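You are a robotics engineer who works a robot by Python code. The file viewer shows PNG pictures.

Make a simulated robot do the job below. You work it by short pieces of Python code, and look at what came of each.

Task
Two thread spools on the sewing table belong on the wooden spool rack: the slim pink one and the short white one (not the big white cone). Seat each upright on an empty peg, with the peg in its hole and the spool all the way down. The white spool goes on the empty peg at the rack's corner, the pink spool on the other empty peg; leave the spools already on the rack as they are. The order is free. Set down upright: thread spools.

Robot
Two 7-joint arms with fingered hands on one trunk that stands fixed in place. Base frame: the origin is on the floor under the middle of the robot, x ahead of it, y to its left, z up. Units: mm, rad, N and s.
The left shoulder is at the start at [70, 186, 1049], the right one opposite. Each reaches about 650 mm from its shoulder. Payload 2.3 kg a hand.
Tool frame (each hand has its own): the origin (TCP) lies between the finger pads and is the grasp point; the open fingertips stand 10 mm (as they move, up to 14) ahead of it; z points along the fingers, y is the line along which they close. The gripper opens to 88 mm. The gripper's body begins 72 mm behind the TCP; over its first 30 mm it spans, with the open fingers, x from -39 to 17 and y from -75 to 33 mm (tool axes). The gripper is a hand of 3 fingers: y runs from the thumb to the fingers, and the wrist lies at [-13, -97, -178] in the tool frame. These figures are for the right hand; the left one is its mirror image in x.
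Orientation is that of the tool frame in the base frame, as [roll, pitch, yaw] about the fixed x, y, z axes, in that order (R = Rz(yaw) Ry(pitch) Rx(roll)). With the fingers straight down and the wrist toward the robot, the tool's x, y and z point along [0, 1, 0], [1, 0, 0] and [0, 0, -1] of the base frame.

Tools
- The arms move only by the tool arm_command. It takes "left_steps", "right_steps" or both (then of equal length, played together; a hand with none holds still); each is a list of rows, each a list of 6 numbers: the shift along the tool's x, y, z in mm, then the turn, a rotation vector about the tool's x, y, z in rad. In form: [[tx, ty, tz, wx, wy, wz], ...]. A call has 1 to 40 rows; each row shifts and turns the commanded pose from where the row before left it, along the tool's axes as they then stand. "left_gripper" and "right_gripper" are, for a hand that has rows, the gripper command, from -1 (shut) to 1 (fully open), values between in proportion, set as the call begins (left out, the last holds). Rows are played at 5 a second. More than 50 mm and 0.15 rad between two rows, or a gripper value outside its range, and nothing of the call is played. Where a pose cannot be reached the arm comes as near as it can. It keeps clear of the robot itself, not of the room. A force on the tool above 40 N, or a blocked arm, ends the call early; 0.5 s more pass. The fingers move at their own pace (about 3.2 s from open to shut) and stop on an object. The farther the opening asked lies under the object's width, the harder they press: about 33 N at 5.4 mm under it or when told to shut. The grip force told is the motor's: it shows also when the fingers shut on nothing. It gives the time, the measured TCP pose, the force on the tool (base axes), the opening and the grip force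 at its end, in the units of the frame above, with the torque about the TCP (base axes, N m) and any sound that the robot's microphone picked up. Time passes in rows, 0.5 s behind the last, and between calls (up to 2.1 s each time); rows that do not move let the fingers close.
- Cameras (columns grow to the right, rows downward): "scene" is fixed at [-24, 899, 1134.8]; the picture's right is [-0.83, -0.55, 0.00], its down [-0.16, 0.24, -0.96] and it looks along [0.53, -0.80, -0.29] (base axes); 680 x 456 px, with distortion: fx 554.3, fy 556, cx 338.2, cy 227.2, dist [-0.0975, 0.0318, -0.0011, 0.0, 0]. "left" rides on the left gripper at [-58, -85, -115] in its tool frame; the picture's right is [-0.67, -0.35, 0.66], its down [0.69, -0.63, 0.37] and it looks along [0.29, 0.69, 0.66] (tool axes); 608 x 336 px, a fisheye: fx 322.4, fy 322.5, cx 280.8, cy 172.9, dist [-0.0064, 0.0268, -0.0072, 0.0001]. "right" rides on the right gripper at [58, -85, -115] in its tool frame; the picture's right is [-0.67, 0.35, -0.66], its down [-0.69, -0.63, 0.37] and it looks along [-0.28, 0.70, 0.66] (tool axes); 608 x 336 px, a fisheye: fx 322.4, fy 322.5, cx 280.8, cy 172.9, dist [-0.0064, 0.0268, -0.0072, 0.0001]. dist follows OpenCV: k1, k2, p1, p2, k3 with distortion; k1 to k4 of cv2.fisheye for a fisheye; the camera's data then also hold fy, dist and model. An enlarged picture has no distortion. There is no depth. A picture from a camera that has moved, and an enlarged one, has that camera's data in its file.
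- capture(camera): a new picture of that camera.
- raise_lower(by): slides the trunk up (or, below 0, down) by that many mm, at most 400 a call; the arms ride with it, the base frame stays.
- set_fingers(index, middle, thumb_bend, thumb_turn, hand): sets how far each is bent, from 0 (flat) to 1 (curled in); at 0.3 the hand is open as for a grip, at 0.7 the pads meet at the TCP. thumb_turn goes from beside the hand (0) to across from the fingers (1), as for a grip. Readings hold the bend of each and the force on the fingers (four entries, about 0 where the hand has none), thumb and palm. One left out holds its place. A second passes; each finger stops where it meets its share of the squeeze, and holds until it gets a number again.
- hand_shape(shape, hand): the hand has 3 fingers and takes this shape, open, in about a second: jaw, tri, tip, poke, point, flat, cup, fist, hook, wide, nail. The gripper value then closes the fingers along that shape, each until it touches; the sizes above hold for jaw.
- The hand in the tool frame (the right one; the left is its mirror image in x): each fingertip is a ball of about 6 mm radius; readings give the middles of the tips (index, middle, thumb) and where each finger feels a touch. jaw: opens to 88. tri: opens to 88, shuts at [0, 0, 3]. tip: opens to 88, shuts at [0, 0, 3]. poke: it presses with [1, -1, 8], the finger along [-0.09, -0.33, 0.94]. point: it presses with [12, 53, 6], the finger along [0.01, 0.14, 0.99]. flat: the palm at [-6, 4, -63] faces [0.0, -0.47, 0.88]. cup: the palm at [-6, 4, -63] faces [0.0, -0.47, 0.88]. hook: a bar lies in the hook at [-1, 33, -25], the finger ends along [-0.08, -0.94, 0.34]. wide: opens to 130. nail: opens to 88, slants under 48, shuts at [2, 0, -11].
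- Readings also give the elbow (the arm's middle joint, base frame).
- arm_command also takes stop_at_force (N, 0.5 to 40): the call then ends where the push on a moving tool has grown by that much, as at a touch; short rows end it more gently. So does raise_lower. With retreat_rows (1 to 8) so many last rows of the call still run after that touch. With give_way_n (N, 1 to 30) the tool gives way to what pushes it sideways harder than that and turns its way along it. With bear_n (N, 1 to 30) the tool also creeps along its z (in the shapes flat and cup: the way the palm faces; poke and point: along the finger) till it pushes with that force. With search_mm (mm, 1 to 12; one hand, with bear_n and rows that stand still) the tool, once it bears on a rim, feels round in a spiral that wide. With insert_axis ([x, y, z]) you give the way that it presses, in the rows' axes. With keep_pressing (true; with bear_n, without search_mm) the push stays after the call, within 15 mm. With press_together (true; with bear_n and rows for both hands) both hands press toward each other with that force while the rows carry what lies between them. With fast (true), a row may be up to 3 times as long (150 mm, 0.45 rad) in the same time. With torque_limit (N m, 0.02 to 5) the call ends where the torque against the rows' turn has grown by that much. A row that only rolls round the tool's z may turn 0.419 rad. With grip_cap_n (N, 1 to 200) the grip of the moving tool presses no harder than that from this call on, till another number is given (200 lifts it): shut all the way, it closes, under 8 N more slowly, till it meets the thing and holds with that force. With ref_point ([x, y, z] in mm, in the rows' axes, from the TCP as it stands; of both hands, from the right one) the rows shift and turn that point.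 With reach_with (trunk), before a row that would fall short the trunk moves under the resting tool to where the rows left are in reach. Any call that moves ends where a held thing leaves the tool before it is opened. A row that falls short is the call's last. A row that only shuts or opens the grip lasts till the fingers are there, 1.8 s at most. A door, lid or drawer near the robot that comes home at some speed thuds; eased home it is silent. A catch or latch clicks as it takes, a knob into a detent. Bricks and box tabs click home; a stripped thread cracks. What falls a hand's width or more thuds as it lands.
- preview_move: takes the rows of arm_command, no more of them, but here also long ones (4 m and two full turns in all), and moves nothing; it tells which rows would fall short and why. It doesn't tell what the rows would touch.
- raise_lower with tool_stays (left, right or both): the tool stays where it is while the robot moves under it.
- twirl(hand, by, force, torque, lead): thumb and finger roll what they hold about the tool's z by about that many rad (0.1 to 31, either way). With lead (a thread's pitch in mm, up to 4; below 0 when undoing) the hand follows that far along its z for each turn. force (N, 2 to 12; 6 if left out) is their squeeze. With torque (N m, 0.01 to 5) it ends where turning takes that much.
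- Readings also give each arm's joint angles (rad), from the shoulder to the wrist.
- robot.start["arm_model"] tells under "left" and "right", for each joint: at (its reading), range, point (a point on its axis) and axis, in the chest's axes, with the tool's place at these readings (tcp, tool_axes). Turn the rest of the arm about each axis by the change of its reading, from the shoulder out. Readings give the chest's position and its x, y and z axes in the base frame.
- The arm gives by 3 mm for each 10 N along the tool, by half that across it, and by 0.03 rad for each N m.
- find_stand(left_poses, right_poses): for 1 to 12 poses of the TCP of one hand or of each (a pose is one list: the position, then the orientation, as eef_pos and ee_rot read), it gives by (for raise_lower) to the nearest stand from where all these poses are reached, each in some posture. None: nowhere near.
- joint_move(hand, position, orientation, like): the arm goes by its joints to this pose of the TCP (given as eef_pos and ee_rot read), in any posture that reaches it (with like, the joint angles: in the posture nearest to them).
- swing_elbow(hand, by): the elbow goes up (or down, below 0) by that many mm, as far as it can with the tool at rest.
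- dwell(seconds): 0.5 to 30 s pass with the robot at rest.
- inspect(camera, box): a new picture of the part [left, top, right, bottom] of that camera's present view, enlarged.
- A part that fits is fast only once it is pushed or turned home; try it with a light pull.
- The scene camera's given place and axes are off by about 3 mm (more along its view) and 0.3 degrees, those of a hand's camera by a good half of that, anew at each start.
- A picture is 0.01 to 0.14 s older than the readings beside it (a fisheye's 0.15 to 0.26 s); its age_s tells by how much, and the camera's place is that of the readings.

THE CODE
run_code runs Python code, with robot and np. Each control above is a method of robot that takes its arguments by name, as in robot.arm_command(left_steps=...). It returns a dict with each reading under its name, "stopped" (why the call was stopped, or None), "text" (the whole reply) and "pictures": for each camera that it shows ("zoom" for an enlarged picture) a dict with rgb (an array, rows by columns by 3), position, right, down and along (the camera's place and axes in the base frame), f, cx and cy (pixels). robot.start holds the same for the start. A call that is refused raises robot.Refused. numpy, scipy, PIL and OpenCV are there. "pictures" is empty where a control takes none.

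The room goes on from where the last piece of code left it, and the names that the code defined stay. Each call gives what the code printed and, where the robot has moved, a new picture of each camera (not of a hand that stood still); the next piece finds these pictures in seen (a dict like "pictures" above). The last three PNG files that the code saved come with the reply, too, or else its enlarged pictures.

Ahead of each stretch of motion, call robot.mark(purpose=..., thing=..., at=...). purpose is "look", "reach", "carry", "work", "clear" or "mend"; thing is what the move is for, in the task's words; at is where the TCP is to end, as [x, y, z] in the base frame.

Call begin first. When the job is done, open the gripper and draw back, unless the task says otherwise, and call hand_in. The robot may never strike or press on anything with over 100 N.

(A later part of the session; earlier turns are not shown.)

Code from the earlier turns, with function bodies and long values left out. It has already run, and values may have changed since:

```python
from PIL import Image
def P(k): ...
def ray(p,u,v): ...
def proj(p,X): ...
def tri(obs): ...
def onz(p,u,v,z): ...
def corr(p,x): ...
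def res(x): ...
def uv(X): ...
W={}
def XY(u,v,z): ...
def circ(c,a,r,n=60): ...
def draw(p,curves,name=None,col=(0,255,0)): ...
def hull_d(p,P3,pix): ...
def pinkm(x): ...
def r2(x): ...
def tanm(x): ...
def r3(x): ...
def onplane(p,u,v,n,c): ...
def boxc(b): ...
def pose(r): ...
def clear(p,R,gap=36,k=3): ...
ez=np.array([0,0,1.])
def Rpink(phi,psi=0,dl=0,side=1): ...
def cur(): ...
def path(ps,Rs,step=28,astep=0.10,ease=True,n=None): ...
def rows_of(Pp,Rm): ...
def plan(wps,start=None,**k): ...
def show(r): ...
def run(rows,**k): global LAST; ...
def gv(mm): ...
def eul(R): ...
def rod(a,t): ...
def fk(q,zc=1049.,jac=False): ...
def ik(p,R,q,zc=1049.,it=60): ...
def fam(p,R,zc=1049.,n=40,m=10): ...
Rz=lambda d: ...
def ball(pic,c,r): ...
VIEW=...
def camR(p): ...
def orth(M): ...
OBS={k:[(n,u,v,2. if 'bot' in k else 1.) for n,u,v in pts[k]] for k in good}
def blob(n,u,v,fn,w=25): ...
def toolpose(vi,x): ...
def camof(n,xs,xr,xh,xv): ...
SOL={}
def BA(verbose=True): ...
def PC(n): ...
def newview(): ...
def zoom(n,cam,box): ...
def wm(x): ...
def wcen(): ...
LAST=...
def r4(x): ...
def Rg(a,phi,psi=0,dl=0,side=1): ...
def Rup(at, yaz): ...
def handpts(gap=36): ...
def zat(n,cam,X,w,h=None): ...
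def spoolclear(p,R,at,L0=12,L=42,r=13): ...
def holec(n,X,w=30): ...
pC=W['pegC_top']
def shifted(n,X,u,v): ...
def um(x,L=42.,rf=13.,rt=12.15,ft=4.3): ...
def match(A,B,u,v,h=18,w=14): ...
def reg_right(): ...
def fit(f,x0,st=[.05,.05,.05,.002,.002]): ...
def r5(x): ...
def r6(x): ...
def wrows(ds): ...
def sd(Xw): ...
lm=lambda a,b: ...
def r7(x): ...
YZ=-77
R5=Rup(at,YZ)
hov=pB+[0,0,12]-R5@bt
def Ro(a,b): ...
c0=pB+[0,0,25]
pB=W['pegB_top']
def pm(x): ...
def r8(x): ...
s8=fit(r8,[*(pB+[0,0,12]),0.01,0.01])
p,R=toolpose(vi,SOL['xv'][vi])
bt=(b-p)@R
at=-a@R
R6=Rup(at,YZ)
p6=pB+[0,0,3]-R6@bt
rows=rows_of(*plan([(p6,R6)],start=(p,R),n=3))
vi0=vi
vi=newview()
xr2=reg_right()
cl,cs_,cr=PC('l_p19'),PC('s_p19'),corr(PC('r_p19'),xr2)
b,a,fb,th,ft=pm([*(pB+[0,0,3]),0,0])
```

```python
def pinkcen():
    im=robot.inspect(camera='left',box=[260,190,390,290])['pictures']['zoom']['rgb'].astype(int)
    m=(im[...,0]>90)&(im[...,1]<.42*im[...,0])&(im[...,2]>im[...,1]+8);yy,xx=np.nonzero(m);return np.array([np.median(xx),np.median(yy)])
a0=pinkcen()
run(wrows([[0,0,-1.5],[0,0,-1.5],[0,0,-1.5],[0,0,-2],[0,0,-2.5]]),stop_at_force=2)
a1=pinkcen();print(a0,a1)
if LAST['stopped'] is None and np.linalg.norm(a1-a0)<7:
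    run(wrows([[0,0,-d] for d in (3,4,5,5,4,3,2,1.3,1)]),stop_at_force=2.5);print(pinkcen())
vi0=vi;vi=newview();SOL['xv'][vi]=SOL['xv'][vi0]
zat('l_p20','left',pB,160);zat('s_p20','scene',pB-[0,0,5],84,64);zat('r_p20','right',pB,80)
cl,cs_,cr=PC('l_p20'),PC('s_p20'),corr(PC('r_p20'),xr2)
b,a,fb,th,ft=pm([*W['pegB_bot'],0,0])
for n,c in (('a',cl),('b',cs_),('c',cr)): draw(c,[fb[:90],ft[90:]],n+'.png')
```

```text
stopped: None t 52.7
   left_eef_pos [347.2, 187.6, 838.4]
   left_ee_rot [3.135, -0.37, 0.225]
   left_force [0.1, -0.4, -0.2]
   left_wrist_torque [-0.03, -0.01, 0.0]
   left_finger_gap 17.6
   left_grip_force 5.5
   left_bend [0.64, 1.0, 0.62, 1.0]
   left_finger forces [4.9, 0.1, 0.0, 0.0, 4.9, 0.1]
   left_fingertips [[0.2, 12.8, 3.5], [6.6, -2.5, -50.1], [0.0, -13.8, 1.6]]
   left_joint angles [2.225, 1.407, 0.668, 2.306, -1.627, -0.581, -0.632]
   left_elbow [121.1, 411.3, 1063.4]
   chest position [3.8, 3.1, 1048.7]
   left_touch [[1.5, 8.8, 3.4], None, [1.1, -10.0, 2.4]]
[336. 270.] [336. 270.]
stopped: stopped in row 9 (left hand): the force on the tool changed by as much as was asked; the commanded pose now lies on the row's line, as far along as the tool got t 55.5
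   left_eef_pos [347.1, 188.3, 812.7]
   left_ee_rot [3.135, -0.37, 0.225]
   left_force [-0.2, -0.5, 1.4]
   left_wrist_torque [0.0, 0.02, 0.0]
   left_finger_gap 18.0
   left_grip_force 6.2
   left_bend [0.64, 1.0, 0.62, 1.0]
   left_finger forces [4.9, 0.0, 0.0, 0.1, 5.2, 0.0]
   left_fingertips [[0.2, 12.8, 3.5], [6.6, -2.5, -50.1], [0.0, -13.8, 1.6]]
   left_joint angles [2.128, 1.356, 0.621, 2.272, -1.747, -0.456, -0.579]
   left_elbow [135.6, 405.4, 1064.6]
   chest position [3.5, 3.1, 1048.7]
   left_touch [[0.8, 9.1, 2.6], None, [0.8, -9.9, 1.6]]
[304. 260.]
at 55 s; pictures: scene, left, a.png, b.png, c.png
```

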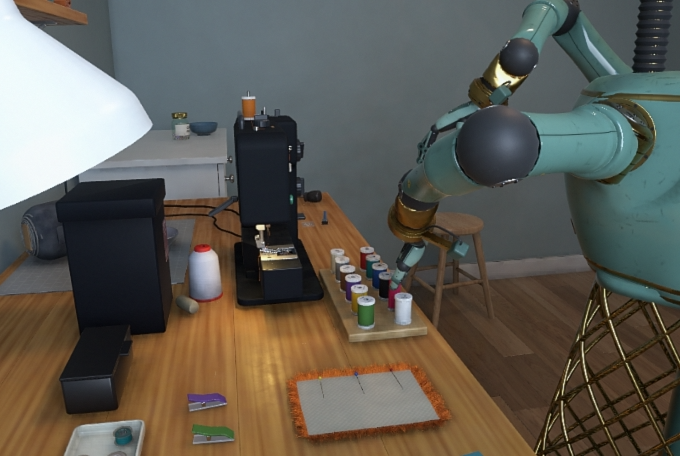

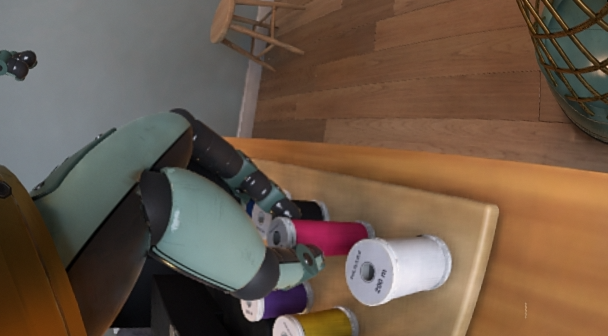

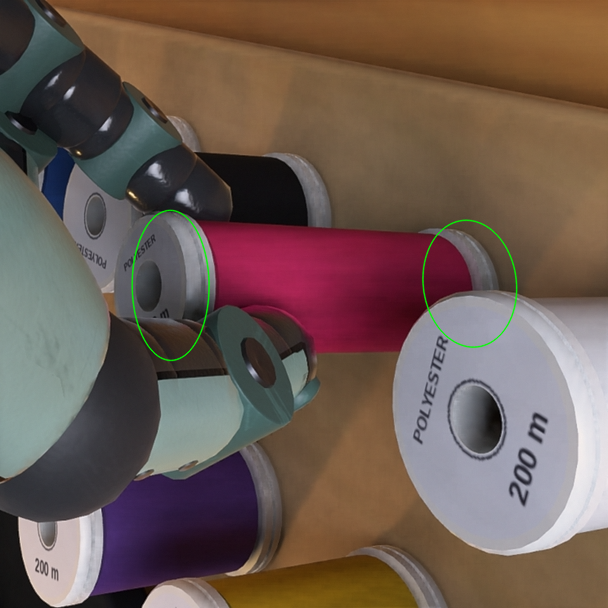

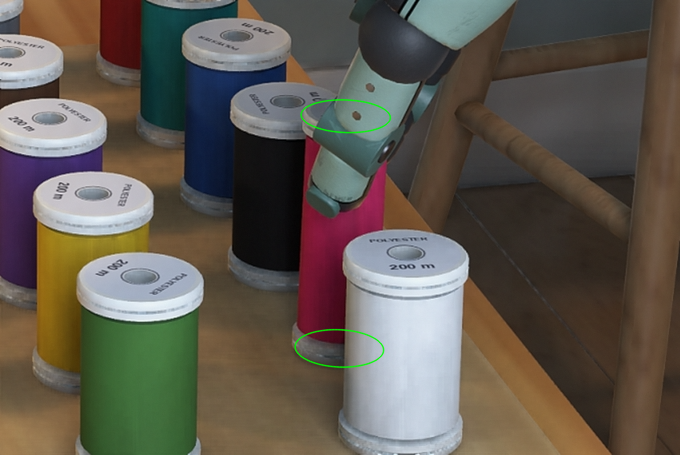

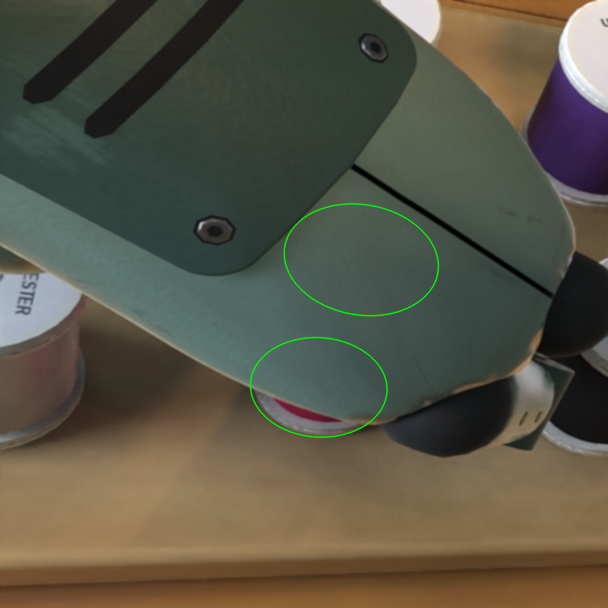

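```python
p,R=cur()
Pp,Rm=plan([(p+[0,0,30],R),(p+XY(-30,30,105),R)],step=20)
rows=[[0]*6]*4+rows_of(Pp,Rm);pv=robot.preview_move(left_steps=rows)['text'];print(pv,[uv(a-p).round(1) for a in Pp])
if pv.startswith('every row'):
    robot.mark(purpose='clear',thing='slim pink spool',at=[float(a) for a in Pp[-1]])
    run(rows,left_gripper=gv(32))
    vi0=vi;vi=newview();SOL['xv'][vi]=SOL['xv'][vi0];xr2=reg_right()
    m=(pB+pC)/2
    zat('l_f','left',m,150);zat('s_f','scene',m-[0,0,5],90,66);zoom('r_f','right',[0,75,140,210])
    cl,cs_,cr=PC('l_f'),PC('s_f'),corr(PC('r_f'),xr2)
    b,a,fb,th,ft=pm([*W['pegB_bot'],0,0]);b2,a2,fb2,th2,ft2=um([*W['pegC_bot'],0,0],rf=12.9)
    for n,c in (('a',cl),('b',cs_),('c',cr)): draw(c,[fb[:90],ft[90:],fb2[:90],ft2[90:]],n+'.png');print(proj(c,[b+56.3*a,b2+42*a2]))
```

```text
every row is in reach
left fingertips at the last pose, as now bent (base frame): [[352.0, 218.0, 914.0], [337.0, 230.0, 966.0], [346.0, 244.0, 915.0]] [array([0., 0., 0.]), array([ 0.,  0., 10.]), array([ 0. ,  0. , 23.9]), array([-0.5,  0.5, 39.5]), array([-3.7,  3.7, 55.9]), array([-9.6,  9.6, 71.9]), array([-16.9,  16.9,  86. ]), array([-24.3,  24.3,  97.3]), array([-30.,  30., 105.])]
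stopped: None t 59.2
   left_eef_pos [347.7, 230.0, 916.3]
   left_ee_rot [3.136, -0.362, 0.222]
   left_force [-0.2, 0.2, -0.8]
   left_wrist_torque [-0.02, 0.01, 0.01]
   left_finger_gap 31.7
   left_grip_force 0.0
   left_bend [0.55, 0.93, 0.55, 1.0]
   left_finger forces [0.0, 0.1, 0.0, 0.0, 0.1, 0.0]
   left_fingertips [[0.2, 22.5, 2.9], [7.2, -3.0, -39.4], [0.3, -21.6, 2.2]]
   left_joint angles [2.501, 1.573, 0.836, 2.192, -1.241, -1.03, -0.888]
   left_elbow [91.8, 413.8, 1050.9]
   chest position [3.5, 3.5, 1048.7]
right cam 14 184.0261782990359 [-1.67  0.35 -2.48 -1.35 -6.26  0.27]
[[118.28 273.35]
 [349.37 314.13]]
[[317.31  75.47]
 [375.55 212.04]]
[[363.46 334.74]
 [141.48 340.79]]
at 59 s; pictures: scene, left, a.png, b.png, c.png
```

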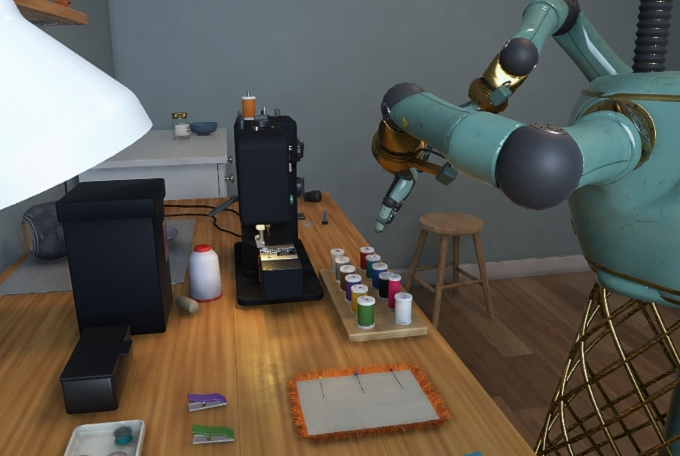

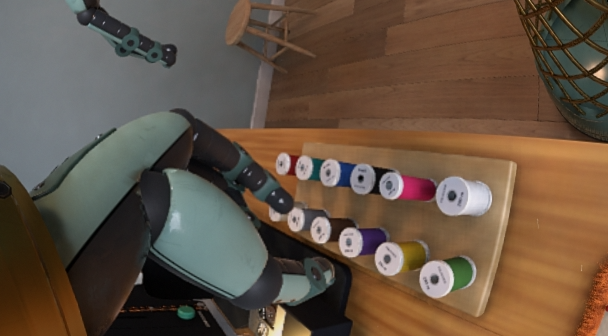

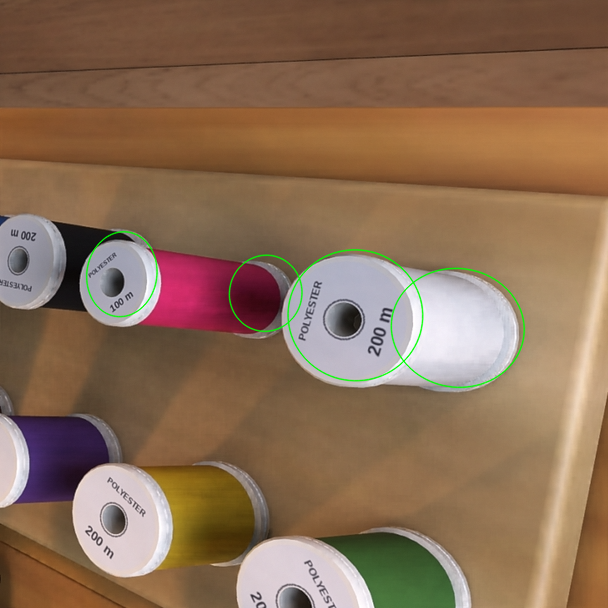

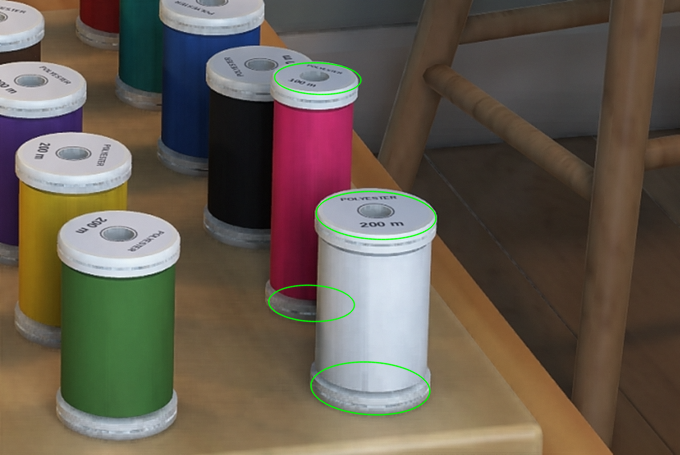

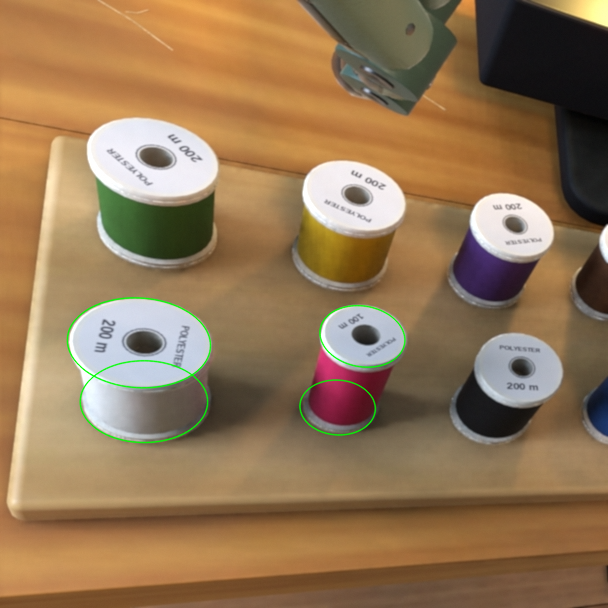

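```python
cr0=PC('r_f')
for nm,o,base,L in (('pink',[(cs_,313,74.5),(cr0,366,335)],W['pegB_bot'],56.3),('white',[(cs_,375,211),(cr0,144,342)],W['pegC_bot'],42),('green',[(cs_,118,233),(cr0,155,156.5)],W['green'],0),('yellow',[(cs_,73,153),(cr0,357,194.5)],W['yellow'],0),('purple',[(cs_,31,81),(cr0,514.5,223.5)],W['purple'],0)):
    X,e=tri(o);print(nm,uv(X-base-[0,0,L]),e)
now=robot.capture(camera='scene')['pictures']['scene']['rgb'].astype(int)
Image.fromarray(np.clip(np.abs(now-robot.start['pictures']['scene']['rgb'].astype(int))*3,0,255).astype(np.uint8)).save('a.png')
z=robot.inspect(camera='scene',box=[150,230,270,330])['pictures']['zoom']['rgb'];Image.fromarray(z).save('b.png')
z=robot.inspect(camera='scene',box=[310,235,440,350])['pictures']['zoom']['rgb'];Image.fromarray(z).save('c.png')
```

```text
pink [0.84 0.85 0.02] [0.07 0.07]
white [0.26 0.3  0.27] [0.24 0.24]
green [-0.54  1.24  0.46] [0.24 0.24]
yellow [0.21 0.5  0.46] [0.34 0.34]
purple [0.5  0.15 0.35] [0.38 0.38]
at 59 s; pictures: a.png, b.png, c.png
```

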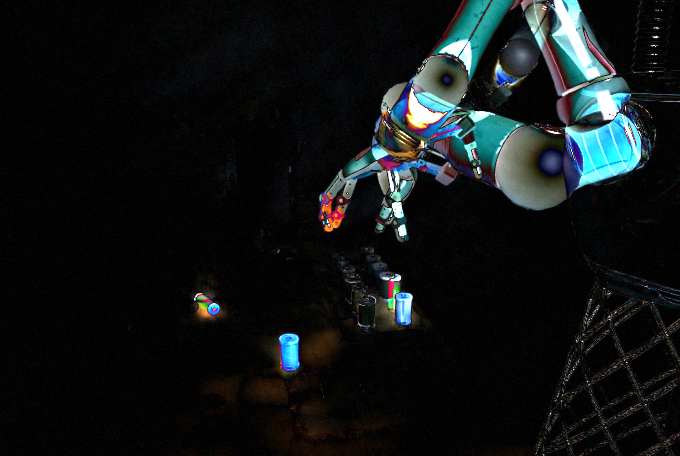

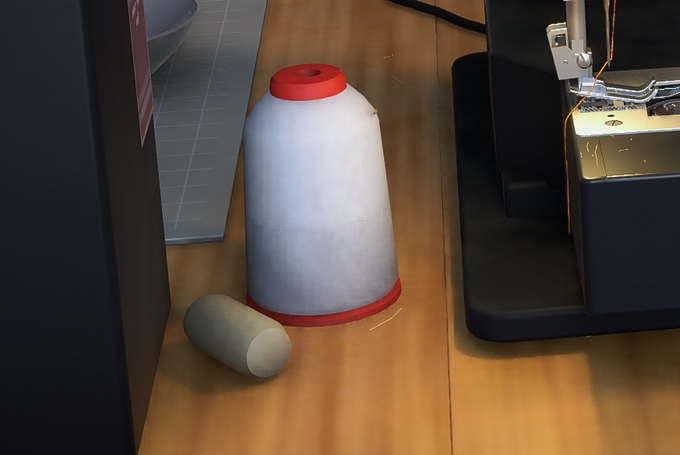

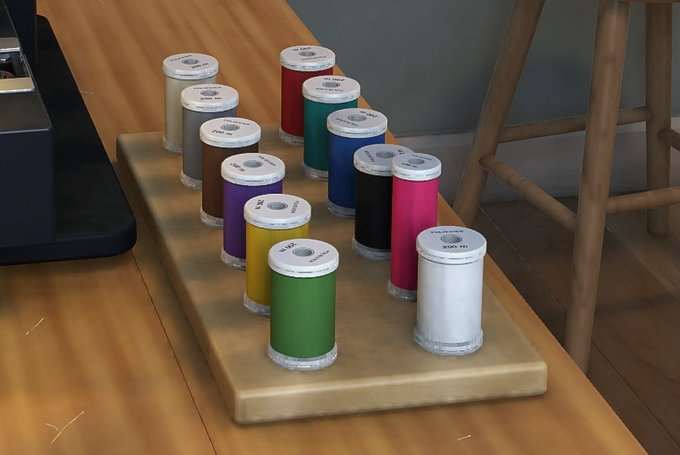

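Request:
hand_in()

```text
Handed in.
```

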